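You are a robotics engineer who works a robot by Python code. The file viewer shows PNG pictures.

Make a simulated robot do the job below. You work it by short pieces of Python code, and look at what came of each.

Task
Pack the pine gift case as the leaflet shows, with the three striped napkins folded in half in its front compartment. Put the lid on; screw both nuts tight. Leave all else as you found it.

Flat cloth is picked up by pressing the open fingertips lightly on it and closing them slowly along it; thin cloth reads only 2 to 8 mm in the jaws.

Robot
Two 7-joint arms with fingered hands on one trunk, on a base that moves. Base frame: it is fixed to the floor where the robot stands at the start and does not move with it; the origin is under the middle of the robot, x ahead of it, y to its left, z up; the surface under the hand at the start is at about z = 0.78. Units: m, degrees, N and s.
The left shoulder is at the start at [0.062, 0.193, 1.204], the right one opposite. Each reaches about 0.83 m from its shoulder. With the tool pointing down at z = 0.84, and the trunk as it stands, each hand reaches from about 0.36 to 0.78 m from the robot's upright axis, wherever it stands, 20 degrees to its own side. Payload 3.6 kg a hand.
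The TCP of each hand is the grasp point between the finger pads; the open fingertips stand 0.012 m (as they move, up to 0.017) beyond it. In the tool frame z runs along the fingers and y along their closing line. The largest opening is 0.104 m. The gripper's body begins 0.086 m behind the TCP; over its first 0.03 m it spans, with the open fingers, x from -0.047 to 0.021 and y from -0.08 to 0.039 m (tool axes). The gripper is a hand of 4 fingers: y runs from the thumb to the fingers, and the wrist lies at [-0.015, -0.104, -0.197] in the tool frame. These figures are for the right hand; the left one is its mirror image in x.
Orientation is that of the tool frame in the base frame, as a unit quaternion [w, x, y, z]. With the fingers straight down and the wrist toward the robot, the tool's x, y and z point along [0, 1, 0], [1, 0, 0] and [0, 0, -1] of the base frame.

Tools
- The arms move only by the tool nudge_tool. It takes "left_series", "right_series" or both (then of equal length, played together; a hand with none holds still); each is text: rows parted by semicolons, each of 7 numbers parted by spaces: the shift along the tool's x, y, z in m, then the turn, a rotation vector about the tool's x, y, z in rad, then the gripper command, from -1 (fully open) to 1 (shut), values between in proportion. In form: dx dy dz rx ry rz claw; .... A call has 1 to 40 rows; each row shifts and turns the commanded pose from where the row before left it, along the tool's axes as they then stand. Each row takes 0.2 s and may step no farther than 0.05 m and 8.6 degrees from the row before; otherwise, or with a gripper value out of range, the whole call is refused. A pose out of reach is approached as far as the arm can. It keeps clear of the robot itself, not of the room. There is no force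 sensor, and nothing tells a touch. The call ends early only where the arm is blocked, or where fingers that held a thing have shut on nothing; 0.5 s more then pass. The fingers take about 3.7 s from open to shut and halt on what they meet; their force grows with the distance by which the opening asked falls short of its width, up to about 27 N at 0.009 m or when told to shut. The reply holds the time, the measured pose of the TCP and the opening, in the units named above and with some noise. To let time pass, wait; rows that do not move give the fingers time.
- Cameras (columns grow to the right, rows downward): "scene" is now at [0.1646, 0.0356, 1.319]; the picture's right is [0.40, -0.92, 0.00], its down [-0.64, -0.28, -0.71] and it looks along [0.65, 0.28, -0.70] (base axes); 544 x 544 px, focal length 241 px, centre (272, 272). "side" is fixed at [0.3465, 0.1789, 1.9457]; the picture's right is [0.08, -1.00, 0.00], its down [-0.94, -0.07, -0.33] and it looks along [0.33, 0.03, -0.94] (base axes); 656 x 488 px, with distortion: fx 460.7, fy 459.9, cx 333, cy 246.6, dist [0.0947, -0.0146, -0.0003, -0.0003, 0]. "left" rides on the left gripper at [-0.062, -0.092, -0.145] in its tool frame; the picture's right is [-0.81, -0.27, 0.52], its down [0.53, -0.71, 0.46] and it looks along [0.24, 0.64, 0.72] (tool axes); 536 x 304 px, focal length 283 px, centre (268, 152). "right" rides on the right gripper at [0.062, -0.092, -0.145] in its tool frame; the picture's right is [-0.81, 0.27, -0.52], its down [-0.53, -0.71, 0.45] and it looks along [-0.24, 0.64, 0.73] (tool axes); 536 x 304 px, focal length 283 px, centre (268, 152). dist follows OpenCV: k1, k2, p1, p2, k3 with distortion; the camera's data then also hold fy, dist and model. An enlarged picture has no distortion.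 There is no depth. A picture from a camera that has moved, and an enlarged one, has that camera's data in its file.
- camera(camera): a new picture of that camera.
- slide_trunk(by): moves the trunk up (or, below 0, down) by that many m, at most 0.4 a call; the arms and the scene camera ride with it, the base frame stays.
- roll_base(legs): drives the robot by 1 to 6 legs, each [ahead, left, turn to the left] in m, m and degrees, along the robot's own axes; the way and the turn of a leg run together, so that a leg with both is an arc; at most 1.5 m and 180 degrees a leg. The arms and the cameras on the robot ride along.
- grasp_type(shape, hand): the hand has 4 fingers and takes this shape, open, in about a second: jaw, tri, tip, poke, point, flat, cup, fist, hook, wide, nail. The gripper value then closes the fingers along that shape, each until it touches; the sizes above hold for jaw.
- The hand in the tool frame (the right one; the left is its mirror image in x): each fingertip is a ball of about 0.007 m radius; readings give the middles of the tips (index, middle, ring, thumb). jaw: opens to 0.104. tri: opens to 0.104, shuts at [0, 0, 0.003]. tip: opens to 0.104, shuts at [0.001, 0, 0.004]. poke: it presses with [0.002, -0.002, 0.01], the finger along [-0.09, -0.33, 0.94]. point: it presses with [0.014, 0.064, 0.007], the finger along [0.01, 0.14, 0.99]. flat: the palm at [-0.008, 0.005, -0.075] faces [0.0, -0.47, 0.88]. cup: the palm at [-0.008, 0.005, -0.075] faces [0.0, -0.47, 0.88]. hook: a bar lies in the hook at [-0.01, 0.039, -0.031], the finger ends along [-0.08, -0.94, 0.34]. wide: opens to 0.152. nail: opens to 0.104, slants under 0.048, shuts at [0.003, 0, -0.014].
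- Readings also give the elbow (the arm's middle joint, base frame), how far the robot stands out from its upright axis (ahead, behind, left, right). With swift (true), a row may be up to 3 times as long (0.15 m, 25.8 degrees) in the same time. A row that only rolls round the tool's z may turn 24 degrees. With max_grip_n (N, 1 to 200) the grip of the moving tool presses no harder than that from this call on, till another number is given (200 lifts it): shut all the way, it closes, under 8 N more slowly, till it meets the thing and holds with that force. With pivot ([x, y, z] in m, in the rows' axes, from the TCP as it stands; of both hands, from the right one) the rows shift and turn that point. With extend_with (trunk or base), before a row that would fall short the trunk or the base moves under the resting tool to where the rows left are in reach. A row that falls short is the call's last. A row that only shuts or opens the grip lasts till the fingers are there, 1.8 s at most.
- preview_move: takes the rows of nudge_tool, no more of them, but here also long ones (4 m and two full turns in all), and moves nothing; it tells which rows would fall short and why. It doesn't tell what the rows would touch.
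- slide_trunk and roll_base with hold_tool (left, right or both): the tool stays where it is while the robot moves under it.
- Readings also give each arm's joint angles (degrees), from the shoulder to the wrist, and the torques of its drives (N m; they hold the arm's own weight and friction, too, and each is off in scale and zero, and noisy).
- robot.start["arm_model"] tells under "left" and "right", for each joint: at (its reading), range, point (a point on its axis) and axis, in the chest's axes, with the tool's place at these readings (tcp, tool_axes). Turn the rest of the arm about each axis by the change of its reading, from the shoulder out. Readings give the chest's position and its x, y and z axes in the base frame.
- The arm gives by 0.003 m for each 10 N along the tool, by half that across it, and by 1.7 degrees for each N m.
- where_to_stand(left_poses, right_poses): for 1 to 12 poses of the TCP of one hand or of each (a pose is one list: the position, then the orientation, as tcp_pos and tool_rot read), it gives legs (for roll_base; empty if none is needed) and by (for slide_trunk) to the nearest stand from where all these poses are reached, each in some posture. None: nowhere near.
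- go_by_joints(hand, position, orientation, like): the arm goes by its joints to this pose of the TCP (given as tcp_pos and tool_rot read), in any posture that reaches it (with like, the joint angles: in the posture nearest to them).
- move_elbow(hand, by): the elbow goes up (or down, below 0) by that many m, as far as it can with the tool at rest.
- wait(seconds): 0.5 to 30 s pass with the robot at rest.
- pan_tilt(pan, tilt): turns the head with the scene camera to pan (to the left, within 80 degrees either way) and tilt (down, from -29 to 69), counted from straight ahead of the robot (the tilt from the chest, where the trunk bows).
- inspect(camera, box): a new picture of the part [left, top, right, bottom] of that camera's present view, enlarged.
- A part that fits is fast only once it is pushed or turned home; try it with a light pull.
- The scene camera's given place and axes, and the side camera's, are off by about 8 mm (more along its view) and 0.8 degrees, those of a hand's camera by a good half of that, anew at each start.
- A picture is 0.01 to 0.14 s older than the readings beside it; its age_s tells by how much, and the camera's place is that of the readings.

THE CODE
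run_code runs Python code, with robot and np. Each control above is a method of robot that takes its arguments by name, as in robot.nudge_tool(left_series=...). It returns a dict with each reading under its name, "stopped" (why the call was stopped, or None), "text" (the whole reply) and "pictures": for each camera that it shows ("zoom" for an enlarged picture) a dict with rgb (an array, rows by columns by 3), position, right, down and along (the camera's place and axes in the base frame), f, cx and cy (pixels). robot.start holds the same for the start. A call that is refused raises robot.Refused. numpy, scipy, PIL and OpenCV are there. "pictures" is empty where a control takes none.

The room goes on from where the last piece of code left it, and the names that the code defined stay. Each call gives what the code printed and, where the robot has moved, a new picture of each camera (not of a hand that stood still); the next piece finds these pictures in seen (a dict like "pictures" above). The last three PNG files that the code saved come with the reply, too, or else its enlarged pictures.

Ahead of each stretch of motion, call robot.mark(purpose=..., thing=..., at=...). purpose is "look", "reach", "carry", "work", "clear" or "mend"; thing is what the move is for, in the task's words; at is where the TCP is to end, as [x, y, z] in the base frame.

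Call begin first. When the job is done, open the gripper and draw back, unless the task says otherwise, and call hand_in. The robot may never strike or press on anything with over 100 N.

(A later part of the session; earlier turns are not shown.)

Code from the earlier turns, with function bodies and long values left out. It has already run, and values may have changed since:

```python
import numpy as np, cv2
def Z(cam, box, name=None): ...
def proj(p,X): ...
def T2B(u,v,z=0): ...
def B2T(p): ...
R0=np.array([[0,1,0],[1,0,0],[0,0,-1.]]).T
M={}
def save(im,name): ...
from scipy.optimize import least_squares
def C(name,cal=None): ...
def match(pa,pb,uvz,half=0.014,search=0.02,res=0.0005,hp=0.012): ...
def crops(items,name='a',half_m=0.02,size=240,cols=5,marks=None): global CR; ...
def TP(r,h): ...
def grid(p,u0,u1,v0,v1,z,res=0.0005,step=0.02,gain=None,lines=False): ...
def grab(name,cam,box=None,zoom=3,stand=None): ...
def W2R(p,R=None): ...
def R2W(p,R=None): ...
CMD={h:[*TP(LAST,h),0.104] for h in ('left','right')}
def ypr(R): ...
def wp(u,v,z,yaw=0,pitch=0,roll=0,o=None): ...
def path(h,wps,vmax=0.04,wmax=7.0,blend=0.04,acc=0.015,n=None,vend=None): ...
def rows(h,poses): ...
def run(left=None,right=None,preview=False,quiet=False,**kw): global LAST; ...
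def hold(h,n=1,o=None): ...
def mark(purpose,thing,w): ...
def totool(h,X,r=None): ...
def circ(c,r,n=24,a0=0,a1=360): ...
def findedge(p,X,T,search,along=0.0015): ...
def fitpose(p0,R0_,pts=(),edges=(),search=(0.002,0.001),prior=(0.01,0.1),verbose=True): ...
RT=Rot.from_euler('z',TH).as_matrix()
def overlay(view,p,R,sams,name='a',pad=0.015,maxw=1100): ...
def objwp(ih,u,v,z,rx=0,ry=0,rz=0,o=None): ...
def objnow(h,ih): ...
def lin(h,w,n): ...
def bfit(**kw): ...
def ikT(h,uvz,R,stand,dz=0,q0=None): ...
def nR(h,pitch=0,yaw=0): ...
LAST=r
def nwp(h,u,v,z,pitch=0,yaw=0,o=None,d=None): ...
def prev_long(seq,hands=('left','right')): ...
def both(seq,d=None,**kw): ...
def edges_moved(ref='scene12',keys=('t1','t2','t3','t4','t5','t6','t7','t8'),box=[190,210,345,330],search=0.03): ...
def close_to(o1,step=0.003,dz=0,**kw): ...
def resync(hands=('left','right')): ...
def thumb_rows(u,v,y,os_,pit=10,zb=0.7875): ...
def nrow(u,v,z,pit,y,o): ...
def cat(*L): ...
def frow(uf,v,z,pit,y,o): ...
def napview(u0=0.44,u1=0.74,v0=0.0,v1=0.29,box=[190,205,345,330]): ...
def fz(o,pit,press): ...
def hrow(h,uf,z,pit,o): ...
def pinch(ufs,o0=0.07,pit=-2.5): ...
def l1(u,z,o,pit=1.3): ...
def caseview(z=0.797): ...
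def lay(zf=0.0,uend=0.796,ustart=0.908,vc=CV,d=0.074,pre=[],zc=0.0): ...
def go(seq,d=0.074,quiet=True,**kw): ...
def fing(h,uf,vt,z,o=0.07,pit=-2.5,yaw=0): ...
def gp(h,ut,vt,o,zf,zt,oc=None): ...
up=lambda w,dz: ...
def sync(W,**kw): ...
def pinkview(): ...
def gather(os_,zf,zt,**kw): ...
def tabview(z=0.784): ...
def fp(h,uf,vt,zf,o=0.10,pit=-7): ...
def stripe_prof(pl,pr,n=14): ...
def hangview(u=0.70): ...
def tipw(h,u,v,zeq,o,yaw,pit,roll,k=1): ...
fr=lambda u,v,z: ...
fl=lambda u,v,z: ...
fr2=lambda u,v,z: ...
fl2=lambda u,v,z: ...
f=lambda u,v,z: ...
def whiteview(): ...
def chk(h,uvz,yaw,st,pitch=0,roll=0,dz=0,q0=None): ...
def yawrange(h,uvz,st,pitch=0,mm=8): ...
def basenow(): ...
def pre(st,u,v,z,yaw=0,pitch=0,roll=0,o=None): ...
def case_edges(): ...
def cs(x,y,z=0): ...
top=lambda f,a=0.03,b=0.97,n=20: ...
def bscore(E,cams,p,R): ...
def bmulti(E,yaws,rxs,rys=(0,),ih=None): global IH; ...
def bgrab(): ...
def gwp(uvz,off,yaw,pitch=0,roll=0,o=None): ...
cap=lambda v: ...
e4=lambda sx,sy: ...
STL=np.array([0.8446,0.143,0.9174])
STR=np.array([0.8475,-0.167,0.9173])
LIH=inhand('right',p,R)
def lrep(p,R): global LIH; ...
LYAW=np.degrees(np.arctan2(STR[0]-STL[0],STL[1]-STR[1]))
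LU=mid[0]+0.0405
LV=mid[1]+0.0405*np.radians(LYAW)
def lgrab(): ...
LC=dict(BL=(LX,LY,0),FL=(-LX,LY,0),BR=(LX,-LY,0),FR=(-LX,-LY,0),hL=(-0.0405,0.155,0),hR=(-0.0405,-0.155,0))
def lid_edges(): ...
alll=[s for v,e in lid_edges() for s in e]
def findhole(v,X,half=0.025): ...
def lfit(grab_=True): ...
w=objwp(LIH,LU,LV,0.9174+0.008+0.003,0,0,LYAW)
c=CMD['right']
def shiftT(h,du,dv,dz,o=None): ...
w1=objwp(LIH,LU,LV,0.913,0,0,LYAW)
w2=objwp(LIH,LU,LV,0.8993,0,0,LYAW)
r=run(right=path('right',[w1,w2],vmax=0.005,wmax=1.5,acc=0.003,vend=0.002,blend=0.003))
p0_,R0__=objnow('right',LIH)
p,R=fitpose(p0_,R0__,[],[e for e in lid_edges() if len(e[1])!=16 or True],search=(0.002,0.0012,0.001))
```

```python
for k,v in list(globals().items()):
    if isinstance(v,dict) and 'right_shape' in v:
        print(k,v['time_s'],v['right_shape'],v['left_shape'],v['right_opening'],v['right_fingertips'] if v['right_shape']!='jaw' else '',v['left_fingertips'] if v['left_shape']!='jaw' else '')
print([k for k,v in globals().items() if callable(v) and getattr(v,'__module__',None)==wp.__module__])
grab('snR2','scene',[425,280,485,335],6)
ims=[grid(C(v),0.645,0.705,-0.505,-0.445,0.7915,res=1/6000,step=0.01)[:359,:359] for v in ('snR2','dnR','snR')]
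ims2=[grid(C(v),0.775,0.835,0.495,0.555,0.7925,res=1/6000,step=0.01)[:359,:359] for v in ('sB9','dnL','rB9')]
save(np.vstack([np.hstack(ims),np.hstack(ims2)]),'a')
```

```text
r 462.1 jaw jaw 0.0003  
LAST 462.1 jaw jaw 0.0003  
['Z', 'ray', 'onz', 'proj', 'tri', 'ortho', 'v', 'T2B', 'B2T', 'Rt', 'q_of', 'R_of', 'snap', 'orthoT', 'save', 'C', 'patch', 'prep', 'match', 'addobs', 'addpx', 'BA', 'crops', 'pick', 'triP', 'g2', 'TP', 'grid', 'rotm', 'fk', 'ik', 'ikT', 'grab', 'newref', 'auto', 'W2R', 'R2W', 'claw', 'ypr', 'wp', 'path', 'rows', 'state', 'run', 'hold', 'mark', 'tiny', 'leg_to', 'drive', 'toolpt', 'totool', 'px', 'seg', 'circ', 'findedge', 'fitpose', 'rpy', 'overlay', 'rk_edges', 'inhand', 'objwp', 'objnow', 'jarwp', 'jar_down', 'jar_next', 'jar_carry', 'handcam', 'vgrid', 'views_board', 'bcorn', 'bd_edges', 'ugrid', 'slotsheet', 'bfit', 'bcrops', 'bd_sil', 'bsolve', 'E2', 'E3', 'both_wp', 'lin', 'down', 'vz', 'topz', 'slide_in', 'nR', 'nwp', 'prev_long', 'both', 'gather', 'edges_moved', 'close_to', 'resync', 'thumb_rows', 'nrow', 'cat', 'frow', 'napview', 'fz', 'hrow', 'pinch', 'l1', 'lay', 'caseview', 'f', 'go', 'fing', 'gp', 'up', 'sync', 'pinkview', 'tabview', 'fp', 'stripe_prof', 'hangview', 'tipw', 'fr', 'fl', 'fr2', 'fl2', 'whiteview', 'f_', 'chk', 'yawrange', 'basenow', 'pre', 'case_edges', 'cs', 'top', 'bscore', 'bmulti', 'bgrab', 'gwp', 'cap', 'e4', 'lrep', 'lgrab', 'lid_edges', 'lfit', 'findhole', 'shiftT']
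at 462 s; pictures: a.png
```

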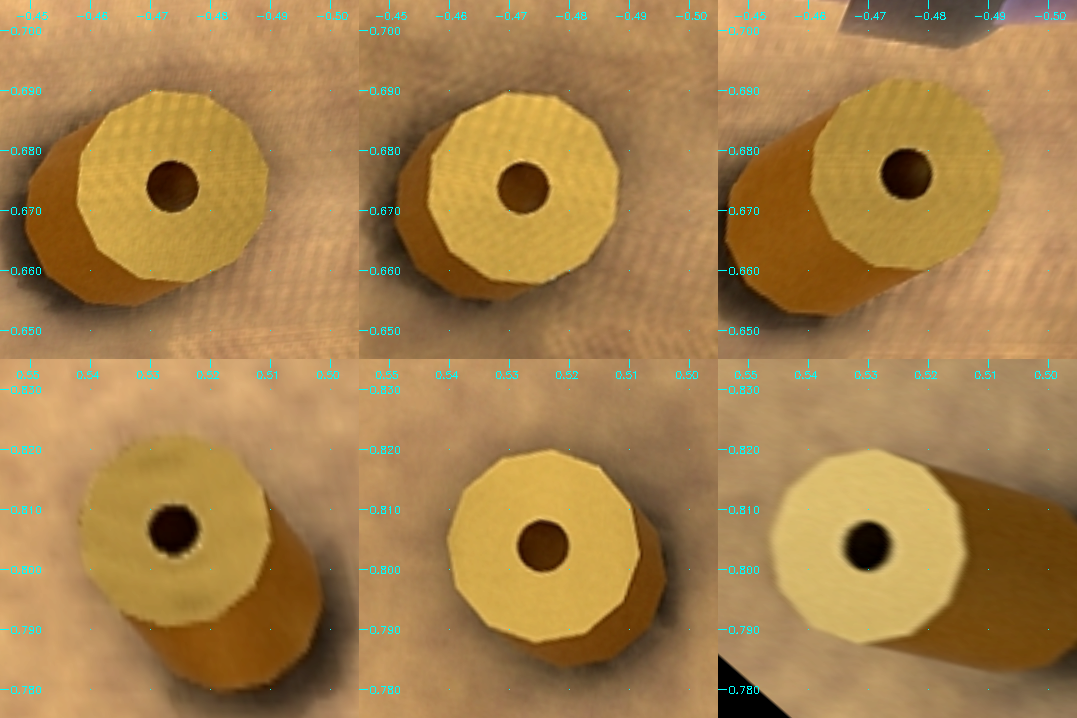

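```python
NL=np.array([0.8025,0.5229,0.7966]); NR=np.array([0.6724,-0.4699,0.7967])
it=[]
for k in M:
    if M[k]['cam'] in ('left','right'):
        c=C(k)
        for nm,N in (('L',NL),('R',NR)):
            X=T2B(*N); uv=proj(c,X)[0]; H,W_=c['rgb'].shape[:2]; d=X-c['position']
            if d@c['along']>0.05 and 10<uv[0]<W_-10 and 10<uv[1]<H-10: it.append((np.degrees(np.arcsin(-d[2]/np.linalg.norm(d))),nm,k,X))
it.sort(key=lambda t:t[0]); print([(round(a),n,k) for a,n,k,X in it])
crops([(n,k,X-[0,0,0.008]) for a,n,k,X in it[:8]],'a',half_m=0.025,size=300,cols=4)
```

```text
[(26, 'L', 'rB9'), (28, 'R', 'right2'), (34, 'R', 'right0'), (36, 'L', 'left0'), (36, 'R', 'right1'), (39, 'R', 'right3'), (54, 'L', 'left1')]
at 462 s; pictures: a.png
```

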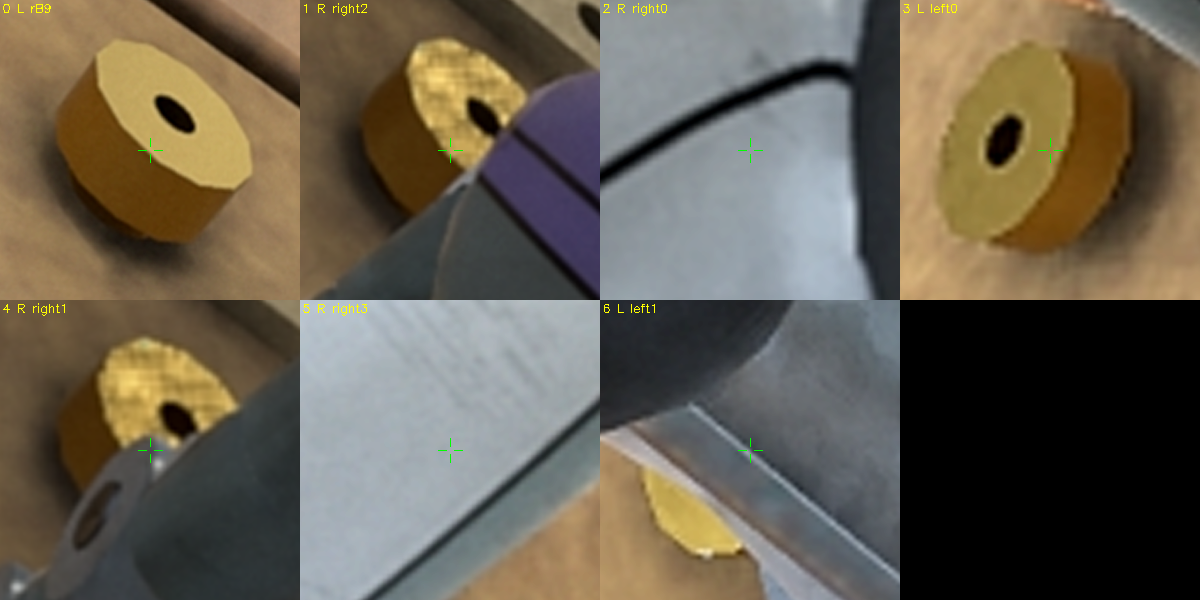

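```python
st=basenow(); print(st)
for h,S,ys,q0 in (('right',STR,range(150,-101,-25),[110,50,-95,50,130,-70,-100]),('left',STL,range(100,-176,-25),[110,10,-100,80,40,-70,100])):
    q=np.array(q0,float)
    for y in ys:
        q,e,m,el=chk(h,(S[0],S[1],0.92),y,st,q0=q); print(h,y,np.round(q),round(e,4),round(m),np.round(el,2))
```

```text
(np.float64(0.33514146890839736), np.float64(-0.10806064636541796), np.float64(5.201173114294647))
right 150 [ 105.   25.  -88.   62.  118.  -95. -109.] 0.0 20 [ 0.71 -0.37  1.15]
right 125 [ 98.  34. -77.  74. 112. -84. -84.] 0.0 31 [ 0.69 -0.42  1.13]
right 100 [ 91.  42. -70.  87. 103. -71. -57.] 0.0 44 [ 0.66 -0.46  1.11]
right 75 [ 89.  48. -70. 100.  88. -59. -25.] 0.0 44 [ 0.64 -0.49  1.11]
right 50 [ 87.  50. -71. 111.  64. -57.  14.] 0.0 33 [ 0.63 -0.5   1.11]
right 25 [ 87.  48. -73. 117.  44. -69.  50.] 0.0 27 [ 0.64 -0.49  1.1 ]
right 0 [ 96.  43. -85. 118.  38. -84.  83.] 0.0 26 [ 0.67 -0.46  1.13]
right -25 [ 112.   33. -103.  114.   48.  -93.  115.] 0.0 22 [ 0.7  -0.41  1.18]
right -50 [ 119.   23. -111.  104.   64.  -98.  139.] 0.0 17 [ 0.72 -0.36  1.22]
right -75 [ 123.   15. -117.   92.   82.  -99.  156.] 0.0 16 [ 0.73 -0.32  1.23]
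right -100 [ 126.    9. -124.   78.  101.  -98.  169.] 0.0 3 [ 0.72 -0.29  1.25]
left 100 [ 121.   26. -116.   86.   81. -101.  153.] 0.0 14 [0.66 0.23 1.22]
left 75 [ 118.   34. -110.   99.   64.  -98.  137.] 0.0 17 [0.64 0.27 1.21]
left 50 [ 111.   44. -102.  109.   49.  -92.  114.] 0.0 23 [0.61 0.3  1.18]
left 25 [102.  53. -91. 114.  41. -80.  88.] 0.0 30 [0.57 0.34 1.16]
left 0 [ 96.  59. -83. 114.  46. -63.  58.] 0.0 30 [0.53 0.36 1.15]
left -25 [ 93.  62. -78. 108.  66. -50.  20.] 0.0 36 [0.52 0.36 1.14]
left -50 [ 90.  59. -72.  97.  91. -53. -24.] 0.0 47 [0.53 0.36 1.13]
left -75 [ 88.  51. -64.  83. 103. -70. -57.] 0.0 45 [0.56 0.33 1.12]
left -100 [ 94.  43. -70.  69. 111. -85. -84.] 0.0 30 [0.59 0.3  1.13]
left -125 [ 104.   35.  -85.   55.  118.  -97. -110.] 0.0 18 [0.63 0.27 1.15]
left -150 [ 109.   25.  -97.   45.  119. -106. -135.] 0.0 9 [0.66 0.22 1.17]
left -175 [ 112.   20. -106.   44.  115. -111. -156.] 0.0 4 [0.67 0.2  1.18]
at 462 s; pictures: none, as the robot has not moved
```

```python
mark('clear','lid',up(CMD['right'],0.055))
r=run(right=hold('right',1,o=0.05)); print(r['right_fingertips'])
if r['right_opening']<0.044: r=run(right=hold('right',1,o=0.05)); print(r['right_fingertips'])
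NOFF={'right':np.array([-0.002,0,0.002]),'left':np.array([0.002,0,0.002])}
gR=gwp((NR[0],NR[1],NR[2]-0.006),NOFF['right'],35,0,0,0.05); gL=gwp((NL[0],NL[1],NL[2]-0.006),NOFF['left'],25,0,0,0.05)
c=CMD['right']
W=dict(right=[(c[0]+[0,0,0.06],c[1],None),wp(0.72,-0.38,0.94,28),up(gR,0.06),gR],left=[wp(0.785,0.48,0.91,15,2,-2),up(gL,0.05),gL])
P_=sync(W,vmax=0.045,wmax=7.5,acc=0.012,vend=0.006)
pv=robot.preview_move(**{h+'_series':rows(h,p) for h,p in P_.items()}); print(len(P_['right']),pv['text'][:100])
if 'every row is in reach' in pv['text'] and r['right_opening']>0.044:
    mark('reach','nuts',gR); r=run(**P_); print(r['right_fingertips'],r['left_fingertips'])
```

```text
NOTE ["right joints allow a turn about the tool's z of: [70.0, -60.0]"]
right uvz [ 0.8797 -0.0053  0.9134] ypr [-3.8 -1.  -2. ] open 0.048 err_uvz_mm [-0.   0.2  0.3] rot 0.32 q [ 120.    6. -113.   88.   58.  -73.  101.] elb [ 0.73 -0.27  1.22]
t 463.9 stopped None base [0.3517, -0.0087, 21.7] chest [0.3913, 0.0094, 1.2126]
[[0.0064, 0.0324, 0.004], [-0.0106, 0.0314, 0.0041], [-0.0269, 0.0319, 0.0012], [-0.0007, -0.0336, 0.0028]]
20 every row is in reach
left fingertips at the last pose, as now bent (base frame): [[0.65, 0.744, 0.7
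NOTE ["left joints allow a turn about the tool's z of: [0.0, 0.0]", "right joints allow a turn about the tool's z of: [0.0, 0.0]"]
left uvz [0.803 0.521 0.793] ypr [24.8 -0.  -0.3] open 0.0495 err_uvz_mm [-0.3 -0.1  0.4] rot 0.31 q [ 73.  68. -71.  56.  82. -28.  11.] elb [0.47 0.38 1.12]
right uvz [ 0.6716 -0.468   0.793 ] ypr [34.7  0.1 -0.1] open 0.048 err_uvz_mm [0.3 0.2 0.3] rot 0.33 q [ 108.  102. -130.  114.   95.  -12.  -34.] elb [ 0.4  -0.6   1.19]
t 468.3 stopped None base [0.3517, -0.0087, 21.7] chest [0.391, 0.0093, 1.2136]
[[0.0064, 0.0324, 0.004], [-0.0106, 0.0314, 0.0041], [-0.0269, 0.0319, 0.0012], [-0.0007, -0.0336, 0.0028]] [[-0.0053, 0.0323, 0.0031], [0.011, 0.0321, 0.0043], [0.0281, 0.0327, -0.0004], [0.0004, -0.0326, 0.0025]]
at 468 s; pictures: scene, right, left, side
```

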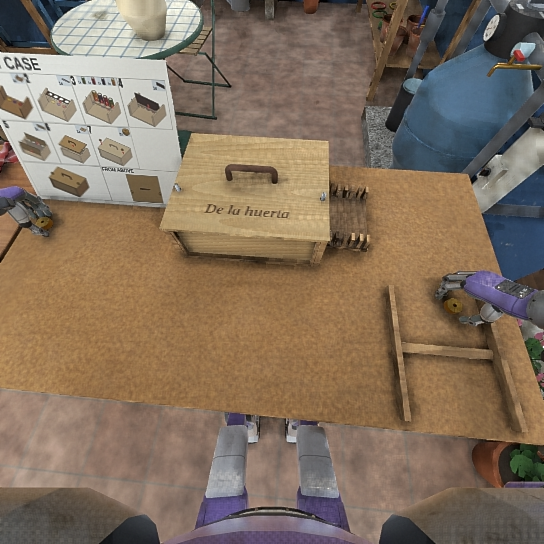

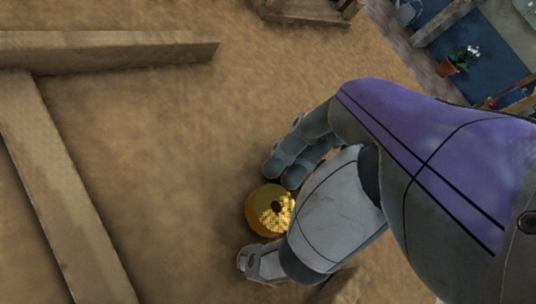

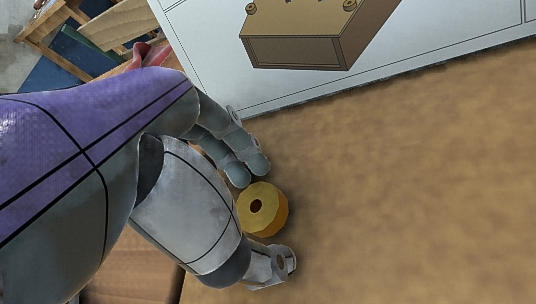

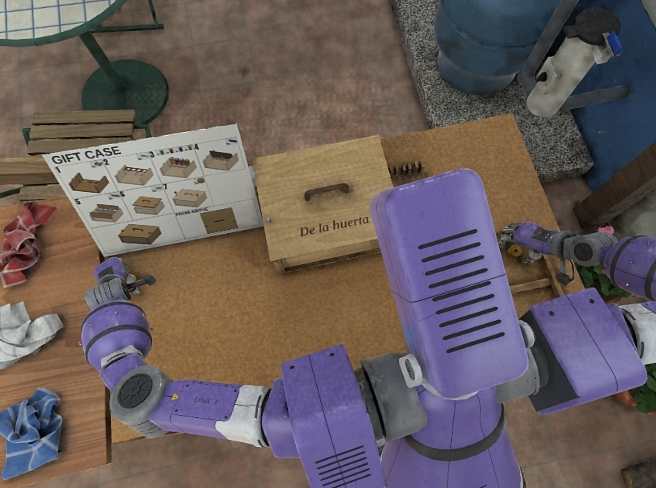

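```python
def ngrab(h):
    grab('n'+h[0],h,[215,150,325,265],6)
def nutring(r,z,n=24,a0=0,a1=360): return circ((0,0,z),r,n,a0,a1)
NR_,NH_,NHOLE=0.0157,0.012,0.0043
for h,N in (('left',NL),('right',NR)):
    ngrab(h); overlay('n'+h[0],T2B(*N),RT,nutring(NR_,0,36)+nutring(NHOLE,0,16)+nutring(NR_,-NH_,36),'a' if h=='left' else 'b',pad=0.025)
grab('sE','scene',[150,120,345,275],6); grab('dE','side',[200,130,400,280],6)
crops([('sL',v,T2B(*STL)) for v in ('sE','dE')]+[('sR',v,T2B(*STR)) for v in ('sE',)],'c',half_m=0.012,size=260)
for uvz in [(0.93,0.185,0.855),(0.90,0.18,0.80),(0.98,0.19,0.94)]:
    try: m=match(C('dB9'),C('dE'),np.array(uvz),half=0.012,search=0.005); print(uvz,np.round((m[0]-np.array(uvz))*1000,1),round(m[1],2))
    except Exception as e: print(uvz,'-')
    try: m=match(C('dC'),C('dE'),np.array(uvz),half=0.012,search=0.005); print(uvz,np.round((m[0]-np.array(uvz))*1000,1),round(m[1],2))
    except Exception as e: print(uvz,'-')
```

```text
(0.93, 0.185, 0.855) [-0.5  1.7  0. ] 0.97
(0.93, 0.185, 0.855) [-0.4  1.8  0. ] 0.97
(0.9, 0.18, 0.8) [-2.3  1.5  0. ] 0.92
(0.9, 0.18, 0.8) [-2.3  1.5  0. ] 0.94
(0.98, 0.19, 0.94) -
(0.98, 0.19, 0.94) [-0.5  1.2  0. ] 0.92
at 468 s; pictures: a.png, b.png, c.png
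```

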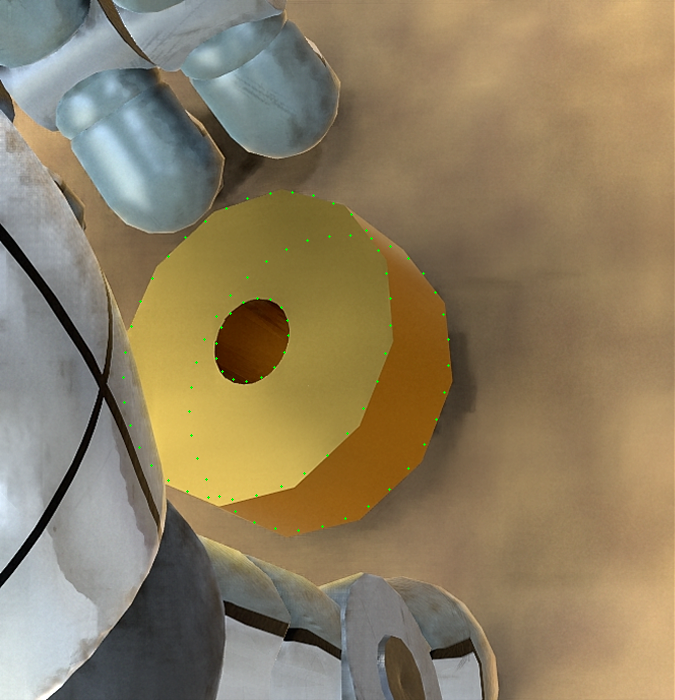

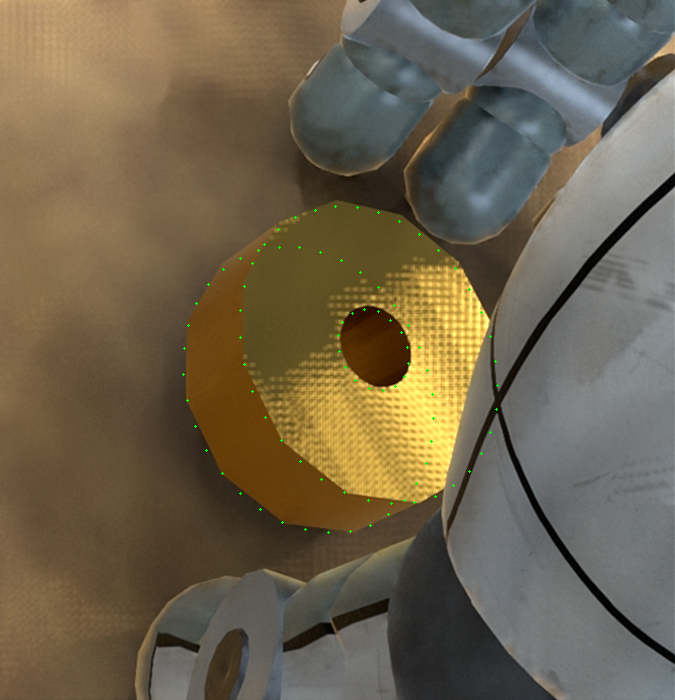

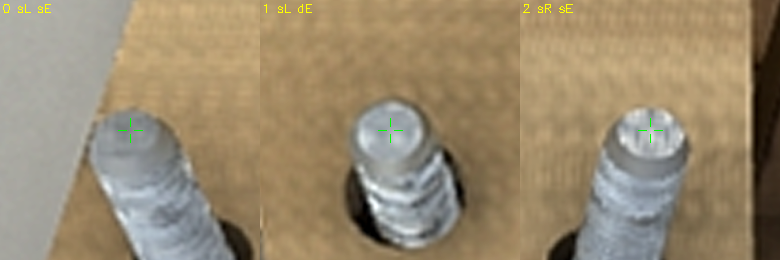

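```python
r=run(left=hold('left',1,o=0.0),right=hold('right',1,o=0.0),max_grip_n=9); print(r['right_fingertips'],r['left_fingertips'])
if min(r['left_opening'],r['right_opening'])>0.024 and max(r['left_opening'],r['right_opening'])<0.036:
    W=dict(left=[up(CMD['left'],0.03)],right=[up(CMD['right'],0.03)])
    mark('carry','nuts',W['right'][0]); r=run(**sync(W,vmax=0.012,acc=0.006,vend=0.012)); print(r['right_fingertips'],r['left_fingertips'])
NIH={h:(NOFF[h]+[0,0,-0.006],R0.T.copy()) for h in NOFF}
for h in ('left','right'):
    ngrab(h); p,R=objnow(h,NIH[h]); overlay('n'+h[0],p,R,nutring(NR_,0,36)+nutring(NHOLE,0,16)+nutring(NR_,-NH_,36),'a' if h=='left' else 'b',pad=0.025)
```

```text
NOTE ["left joints allow a turn about the tool's z of: [0.0, 0.0]", "right joints allow a turn about the tool's z of: [0.0, 0.0]"]
left uvz [0.8029 0.5208 0.7929] ypr [24.8 -0.  -0.3] open 0.0235 err_uvz_mm [-0.5 -0.3  0.3] rot 0.31 q [ 73.  68. -71.  56.  82. -28.  11.] elb [0.47 0.38 1.12]
right uvz [ 0.6712 -0.4682  0.7933] ypr [34.7  0.1 -0.1] open 0.022 err_uvz_mm [-0.1  0.   0.6] rot 0.33 q [ 108.  102. -130.  114.   95.  -12.  -34.] elb [ 0.4  -0.61  1.19]
t 470.2 stopped None base [0.3517, -0.0087, 21.7] chest [0.391, 0.0093, 1.2135]
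[[0.0067, 0.0185, 0.0042], [-0.0113, 0.0201, 0.0036], [-0.0272, 0.0117, 0.0], [0.0002, -0.0225, 0.0026]] [[-0.006, 0.0184, 0.0046], [0.0104, 0.0186, 0.0039], [0.0278, 0.0127, 0.0008], [-0.0019, -0.0211, 0.0032]]
at 470 s; pictures: scene, right, left, side, a.png, b.png
```

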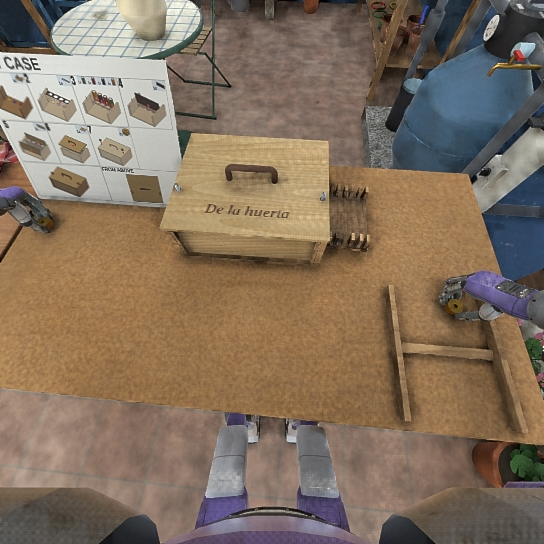

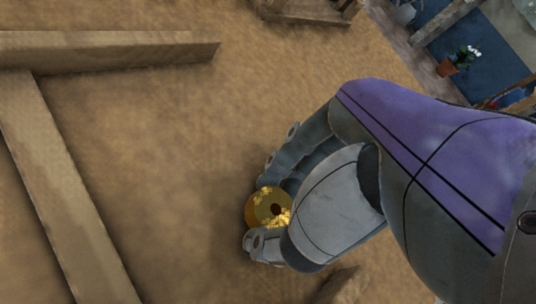

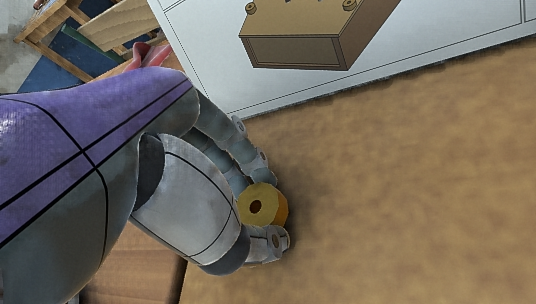

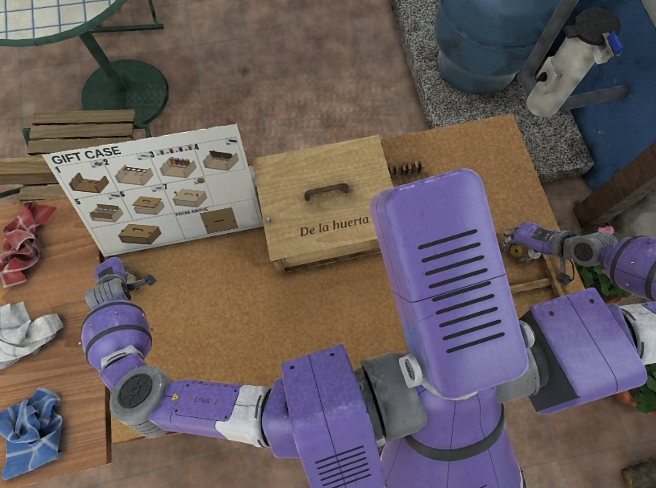

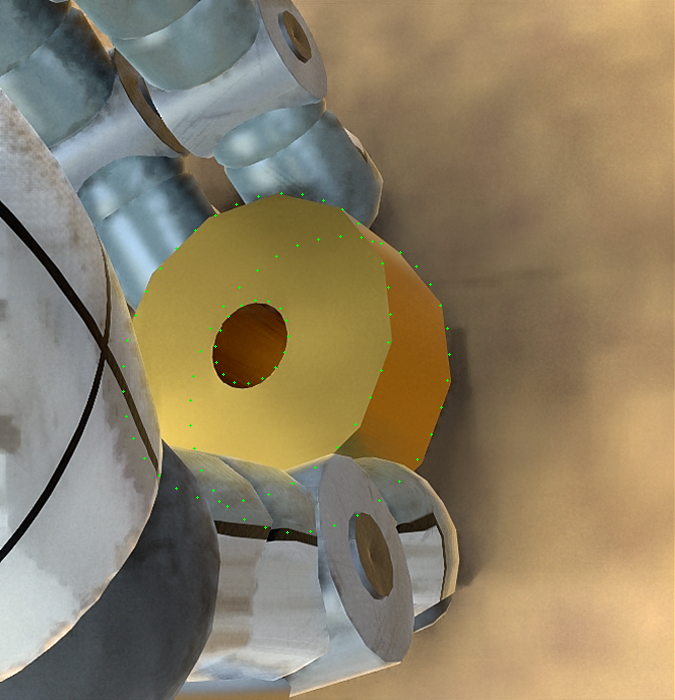

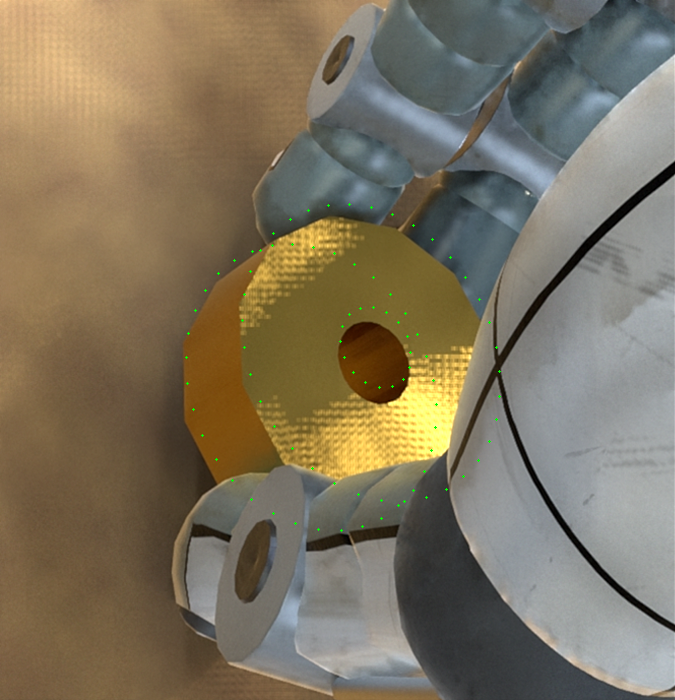

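```python
def nfit(h,extra=(),name=None,tilt=0.03,p0=None):
    """nut top centre from the hand camera; depth along tool z held by a prior"""
    ngrab(h); v='n'+h[0]; p,R=objnow(h,NIH[h]); c=C(v)
    tp,tR=R2W(*TP(LAST,h)); best=None; ring=nutring(NHOLE,0,20)
    for dx in np.arange(-0.003,0.0031,0.001):
        for dy in np.arange(-0.003,0.0031,0.001):
            q=p+tR@np.array([dx,dy,0]); a=proj(c,[q+R@(m*0.75) for m,t in ring]); b=proj(c,[q+R@(m*1.3) for m,t in ring])
            g=lambda uv: cv2.remap(c['rgb'],uv[:,:1].astype(np.float32),uv[:,1:].astype(np.float32),cv2.INTER_LINEAR).astype(float).mean(2).ravel()
            s=np.mean(np.log(g(b)+5)-np.log(g(a)+5))
            if best is None or s>best[0]: best=(s,q)
    q=best[1]
    for s in (0.0012,0.0006):
        E=[(m,findedge(c,q+R@m,R@t,s,along=0.0004)) for m,t in ring]; E=[(m,e) for m,e in E if e]
        Mm=np.array([m for m,e in E]); UV=np.array([e[0] for m,e in E]); N_=np.array([e[1] for m,e in E]); K=np.array([e[2] for m,e in E])
        f=lambda x:((proj(c,q+tR@np.array([x[0],x[1],0])+(Mm*x[2])@R.T)-UV)*N_).sum(1)/K/0.0001
        sol=least_squares(f,[0,0,1],x_scale=[0.001,0.001,0.1],loss='soft_l1'); x=sol.x; q=q+tR@np.array([x[0],x[1],0])
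    print(h,'top',B2T(q),'in tool',totool(h,q),'r',round(x[2]*NHOLE,5),'rms',round(np.sqrt(np.mean(sol.fun**2))*0.1,2))
    if name: overlay(v,q,R,nutring(NR_,0,36)+nutring(NHOLE,0,16)+nutring(NR_,-NH_,36),name,pad=0.025)
    return q,R
for h in ('left','right'):
    tp,tR=R2W(*TP(LAST,h)); NIH[h]=(np.array([NOFF[h][0],0,tp[2]-0.7967]),R0.T.copy())
    q,R=nfit(h); NIH[h]=(totool(h,q),NIH[h][1])
ST={'left':STL,'right':STR}; Y0={'left':50,'right':120}
def nutwp(h,ztop,yaw,du=0,dv=0,o=None): return gwp((ST[h][0]+du,ST[h][1]+dv,ztop),NIH[h][0],yaw,0,0,o)
hz=0.9173+0.017+0.005
W=dict(right=[up(CMD['right'],0.07),nutwp('right',0.965,108,-0.03,-0.06),nutwp('right',0.96,120),nutwp('right',hz,120)],left=[up(CMD['left'],0.07),nutwp('left',0.965,46,-0.015,0.08),nutwp('left',0.96,50),nutwp('left',hz,50)])
P_=sync(W,vmax=0.04,wmax=7,acc=0.008,vend=0.005)
pv=robot.preview_move(**{h+'_series':rows(h,p) for h,p in P_.items()}); print(len(P_['right']),pv['text'][:100])
if 'every row is in reach' in pv['text']:
    mark('carry','nuts',W['right'][-1]); r=run(**P_); print(r['right_fingertips'],r['left_fingertips'])
    nfit('left',name='a'); nfit('right',name='b')
```

```text
left top [0.8018 0.523  0.7967] in tool [ 0.0024 -0.0001 -0.0038] r 0.00434 rms 0.02
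right top [ 0.6716 -0.4711  0.7967] in tool [-0.0026 -0.0013 -0.0034] r 0.00427 rms 0.01
20 every row is in reach
left fingertips at the last pose, as now bent (base frame): [[0.783, 0.39, 0.9
NOTE ["left joints allow a turn about the tool's z of: [250.0, -80.0]", "right joints allow a turn about the tool's z of: [50.0, -110.0]"]
left uvz [0.8468 0.1416 0.9358] ypr [50.1 -0.   0. ] open 0.0238 err_uvz_mm [0.3 0.1 0.3] rot 0.07 q [  91.   42.  -73.  109.   37. -106.  101.] elb [0.59 0.3  1.11]
right uvz [ 0.8444 -0.1668  0.9362] ypr [119.8   0.2  -0.1] open 0.021 err_uvz_mm [-0.2  0.3  0.3] rot 0.3 q [ 113.   38. -100.   78.  129.  -71.  -84.] elb [ 0.69 -0.43  1.19]
t 474.6 stopped None base [0.3517, -0.0087, 21.7] chest [0.3912, 0.0095, 1.2132]
[[0.0067, 0.0185, 0.0042], [-0.0107, 0.0169, 0.0033], [-0.0272, 0.0117, 0.0], [0.0003, -0.0213, 0.0035]] [[-0.006, 0.0184, 0.0046], [0.0104, 0.0186, 0.0039], [0.0287, 0.0117, 0.0004], [-0.0002, -0.0207, 0.0033]]
left top [0.8447 0.1434 0.9396] in tool [ 0.0027  0.0001 -0.0038] r 0.00434 rms 0.02
right top [ 0.8473 -0.1667  0.9396] in tool [-0.0026 -0.0014 -0.0034] r 0.00427 rms 0.02
at 475 s; pictures: scene, right, left, side, a.png, b.png
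```

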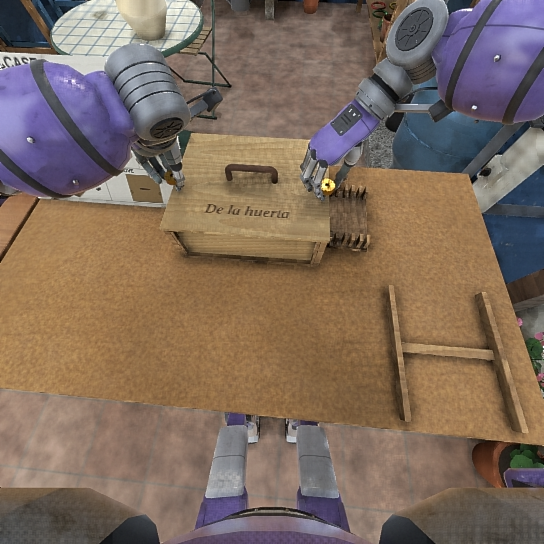

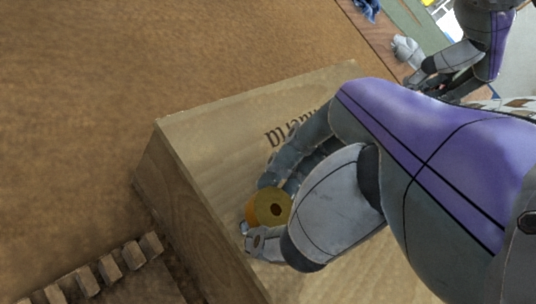

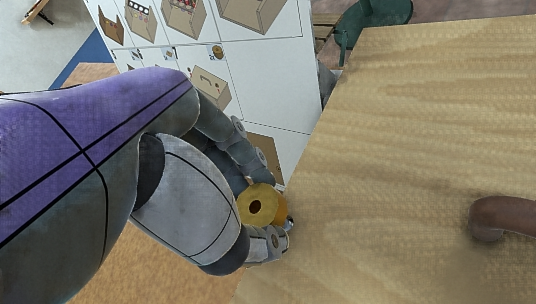

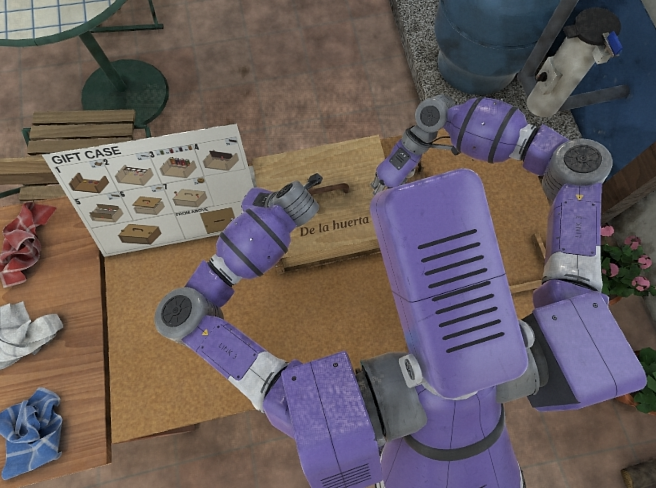

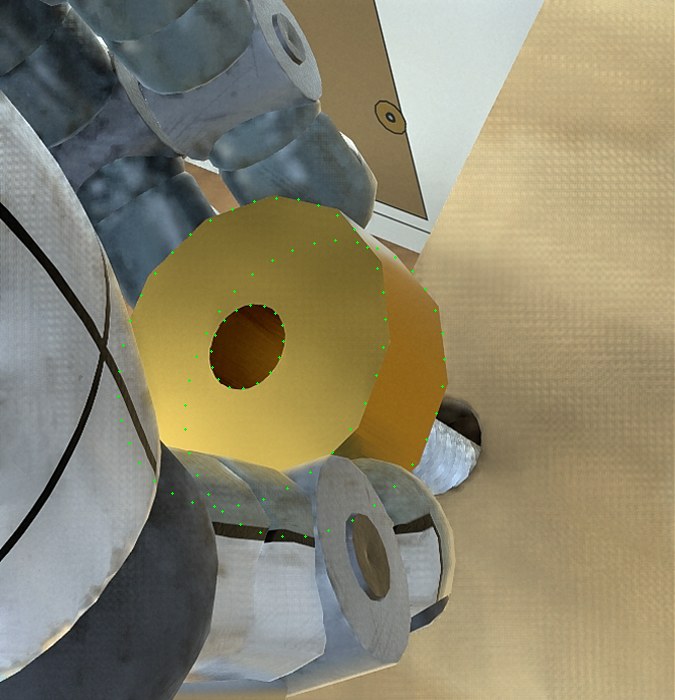

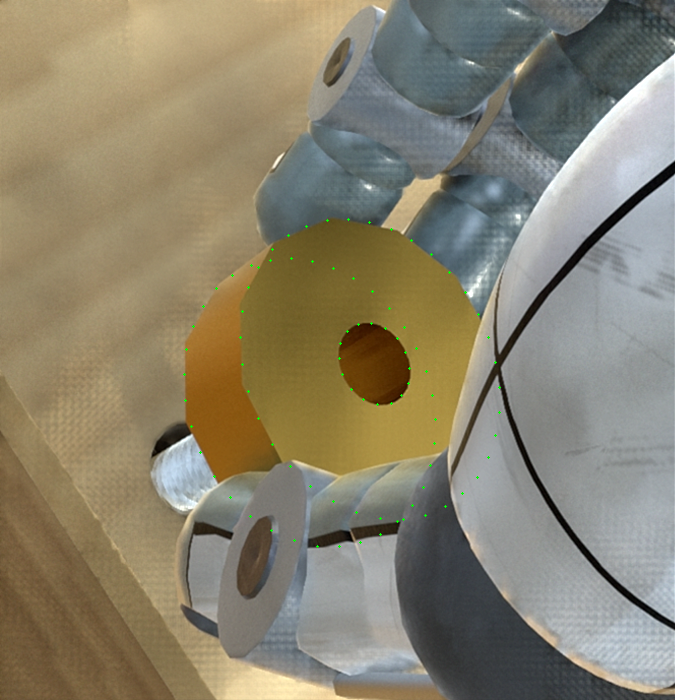

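```python
def stud_s(z0,z1): return [(np.array([0.004*np.cos(a),0.004*np.sin(a),z]),np.array([0,0,1.])) for z in (z0,z1) for a in np.radians(np.arange(0,360,20))]
def ovl(v,sets,half=0.024,size=480,ctr=None):
    c=C(v); X=ctr; uv=proj(c,X)[0]; k=c['f']/((X-c['position'])@c['along']); s=size/(2*half*k)
    t=cv2.warpAffine(c['rgb'],np.array([[s,0,size/2-uv[0]*s],[0,s,size/2-uv[1]*s]]),(size,size),flags=cv2.INTER_CUBIC)
    t=np.clip(t.astype(float)*min(2.0,220/max(1,np.percentile(t,99))),0,255).astype(np.uint8)
    for P,col in sets:
        for q in (proj(c,P)-uv)*s+size/2: cv2.circle(t,(int(round(q[0])),int(round(q[1]))),1,col,-1)
    return t
def nutview(hs=('left','right'),name='a',nut=None):
    rowsI=[]
    for h in hs:
        S=T2B(ST[h][0],ST[h][1],0); q,R=objnow(h,NIH[h]) if nut is None else nut[h]
        uv=proj(C('sE'),S+[0,0,0.92])[0]; x=272+(uv[0]-M['sE']['cx'])/6; y=272+(uv[1]-M['sE']['cy'])/6
        grab('s'+h[0]+'n','scene',[x-40,y-40,x+40,y+40],6); ngrab(h)
        sets=[(np.array([S+m for m,t in stud_s(0.8995,0.906)]),(255,0,255)),(np.array([q+R@m for m,t in nutring(NR_,0,36)+nutring(NHOLE,0,16)+nutring(NR_,-NH_,36)]),(0,255,0))]
        rowsI.append(np.hstack([ovl(v,sets,ctr=S+[0,0,0.5*(q[2]+0.9)],half=0.028) for v in ('s'+h[0]+'n','n'+h[0])]))
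    save(np.vstack(rowsI),name)
for h in ('left','right'): NIH[h]=(totool(h,nfit(h)[0]),NIH[h][1])
nutview()
```

```text
left top [0.8447 0.1434 0.9396] in tool [ 0.0027  0.0001 -0.0038] r 0.00434 rms 0.03
right top [ 0.8473 -0.1667  0.9396] in tool [-0.0026 -0.0014 -0.0034] r 0.00427 rms 0.02
at 475 s; pictures: a.png
```

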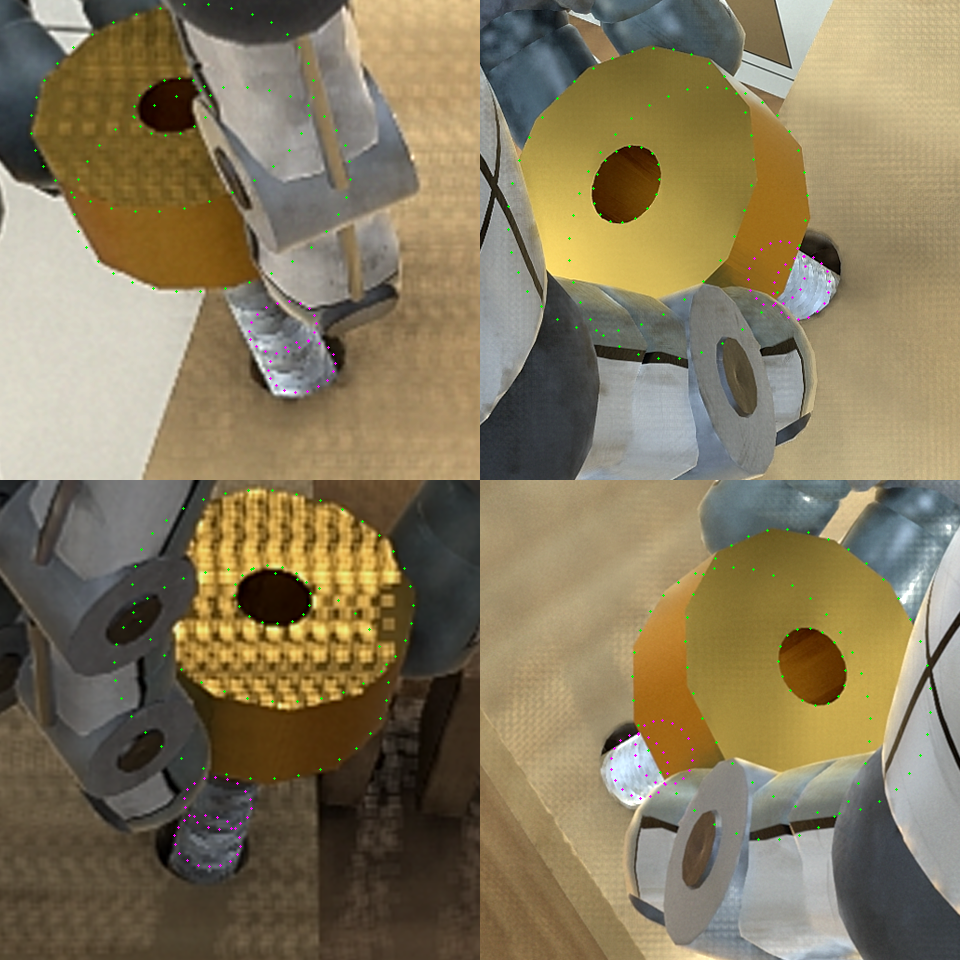

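```python
def nz(h,q):
    """height of the nut's top if it is coaxial with the stud: intersect the hand camera's ray with the stud's axis"""
    o=C('n'+h[0])['position']; d=q-o; S=T2B(ST[h][0],ST[h][1],0); t=((S-o)[:2]@d[:2])/(d[:2]@d[:2]); X=o+t*d
    return X[2],np.linalg.norm((X-S)[:2])
def nrep(h):
    q,R=nfit(h); z,e=nz(h,q); print('   on-axis z',round(z,4),'miss',round(e*1000,2),'tcp z',LAST[h+'_tcp_pos'][2],'torques',LAST[h+'_joint torques']); return q,z
for h in ('left','right'): nrep(h)
W={h:[nutwp(h,0.9396-0.008,Y0[h])] for h in ST}
mark('carry','nuts',W['right'][0])
r=run(**{h:lin(h,W[h][0],4) for h in W}); print(r['right_fingertips'],r['left_fingertips'])
for h in ('left','right'): nrep(h)
nutview()
```

```text
left top [0.8447 0.1434 0.9396] in tool [ 0.0027  0.0001 -0.0038] r 0.00434 rms 0.03
   on-axis z 0.9401 miss 0.12 tcp z 0.9358 torques [15.09, 0.32, 8.1, 2.54, -0.78, -0.13, -0.08]
right top [ 0.8473 -0.1667  0.9396] in tool [-0.0026 -0.0014 -0.0034] r 0.00427 rms 0.02
   on-axis z 0.9399 miss 0.19 tcp z 0.9362 torques [15.68, -0.67, 6.49, 0.27, 0.67, 0.03, 0.05]
NOTE ["left joints allow a turn about the tool's z of: [250.0, -80.0]", "right joints allow a turn about the tool's z of: [50.0, -110.0]"]
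left uvz [0.8468 0.1417 0.929 ] ypr [50.1  0.  -0.1] open 0.0238 err_uvz_mm [0.2 0.5 1.2] rot 0.14 q [  90.   42.  -73.  109.   36. -105.  101.] elb [0.59 0.3  1.11]
right uvz [ 0.8448 -0.1668  0.9288] ypr [119.8   0.1  -0.2] open 0.023 err_uvz_mm [0.2 0.3 0.6] rot 0.25 q [ 112.   37. -100.   78.  128.  -70.  -85.] elb [ 0.69 -0.43  1.19]
t 475.9 stopped None base [0.3517, -0.0087, 21.7] chest [0.3912, 0.0094, 1.2132]
[[0.0064, 0.0178, 0.004], [-0.0107, 0.0169, 0.0033], [-0.0272, 0.0117, 0.0], [-0.0008, -0.0219, 0.0031]] [[-0.006, 0.0184, 0.0046], [0.0104, 0.0186, 0.0039], [0.0287, 0.0117, 0.0004], [-0.0002, -0.0207, 0.0033]]
left top [0.845  0.1436 0.9328] in tool [ 0.0027  0.0003 -0.0038] r 0.00433 rms 0.02
   on-axis z 0.9336 miss 0.31 tcp z 0.929 torques [15.44, 0.46, 8.18, 2.71, -0.68, -0.17, -0.13]
right top [ 0.8482 -0.1661  0.9322] in tool [-0.0033 -0.0011 -0.0034] r 0.00423 rms 0.03
   on-axis z 0.9334 miss 0.61 tcp z 0.9288 torques [15.54, -0.6, 6.36, 0.37, 0.74, -0.06, 0.08]
at 476 s; pictures: scene, right, left, side, a.png
```

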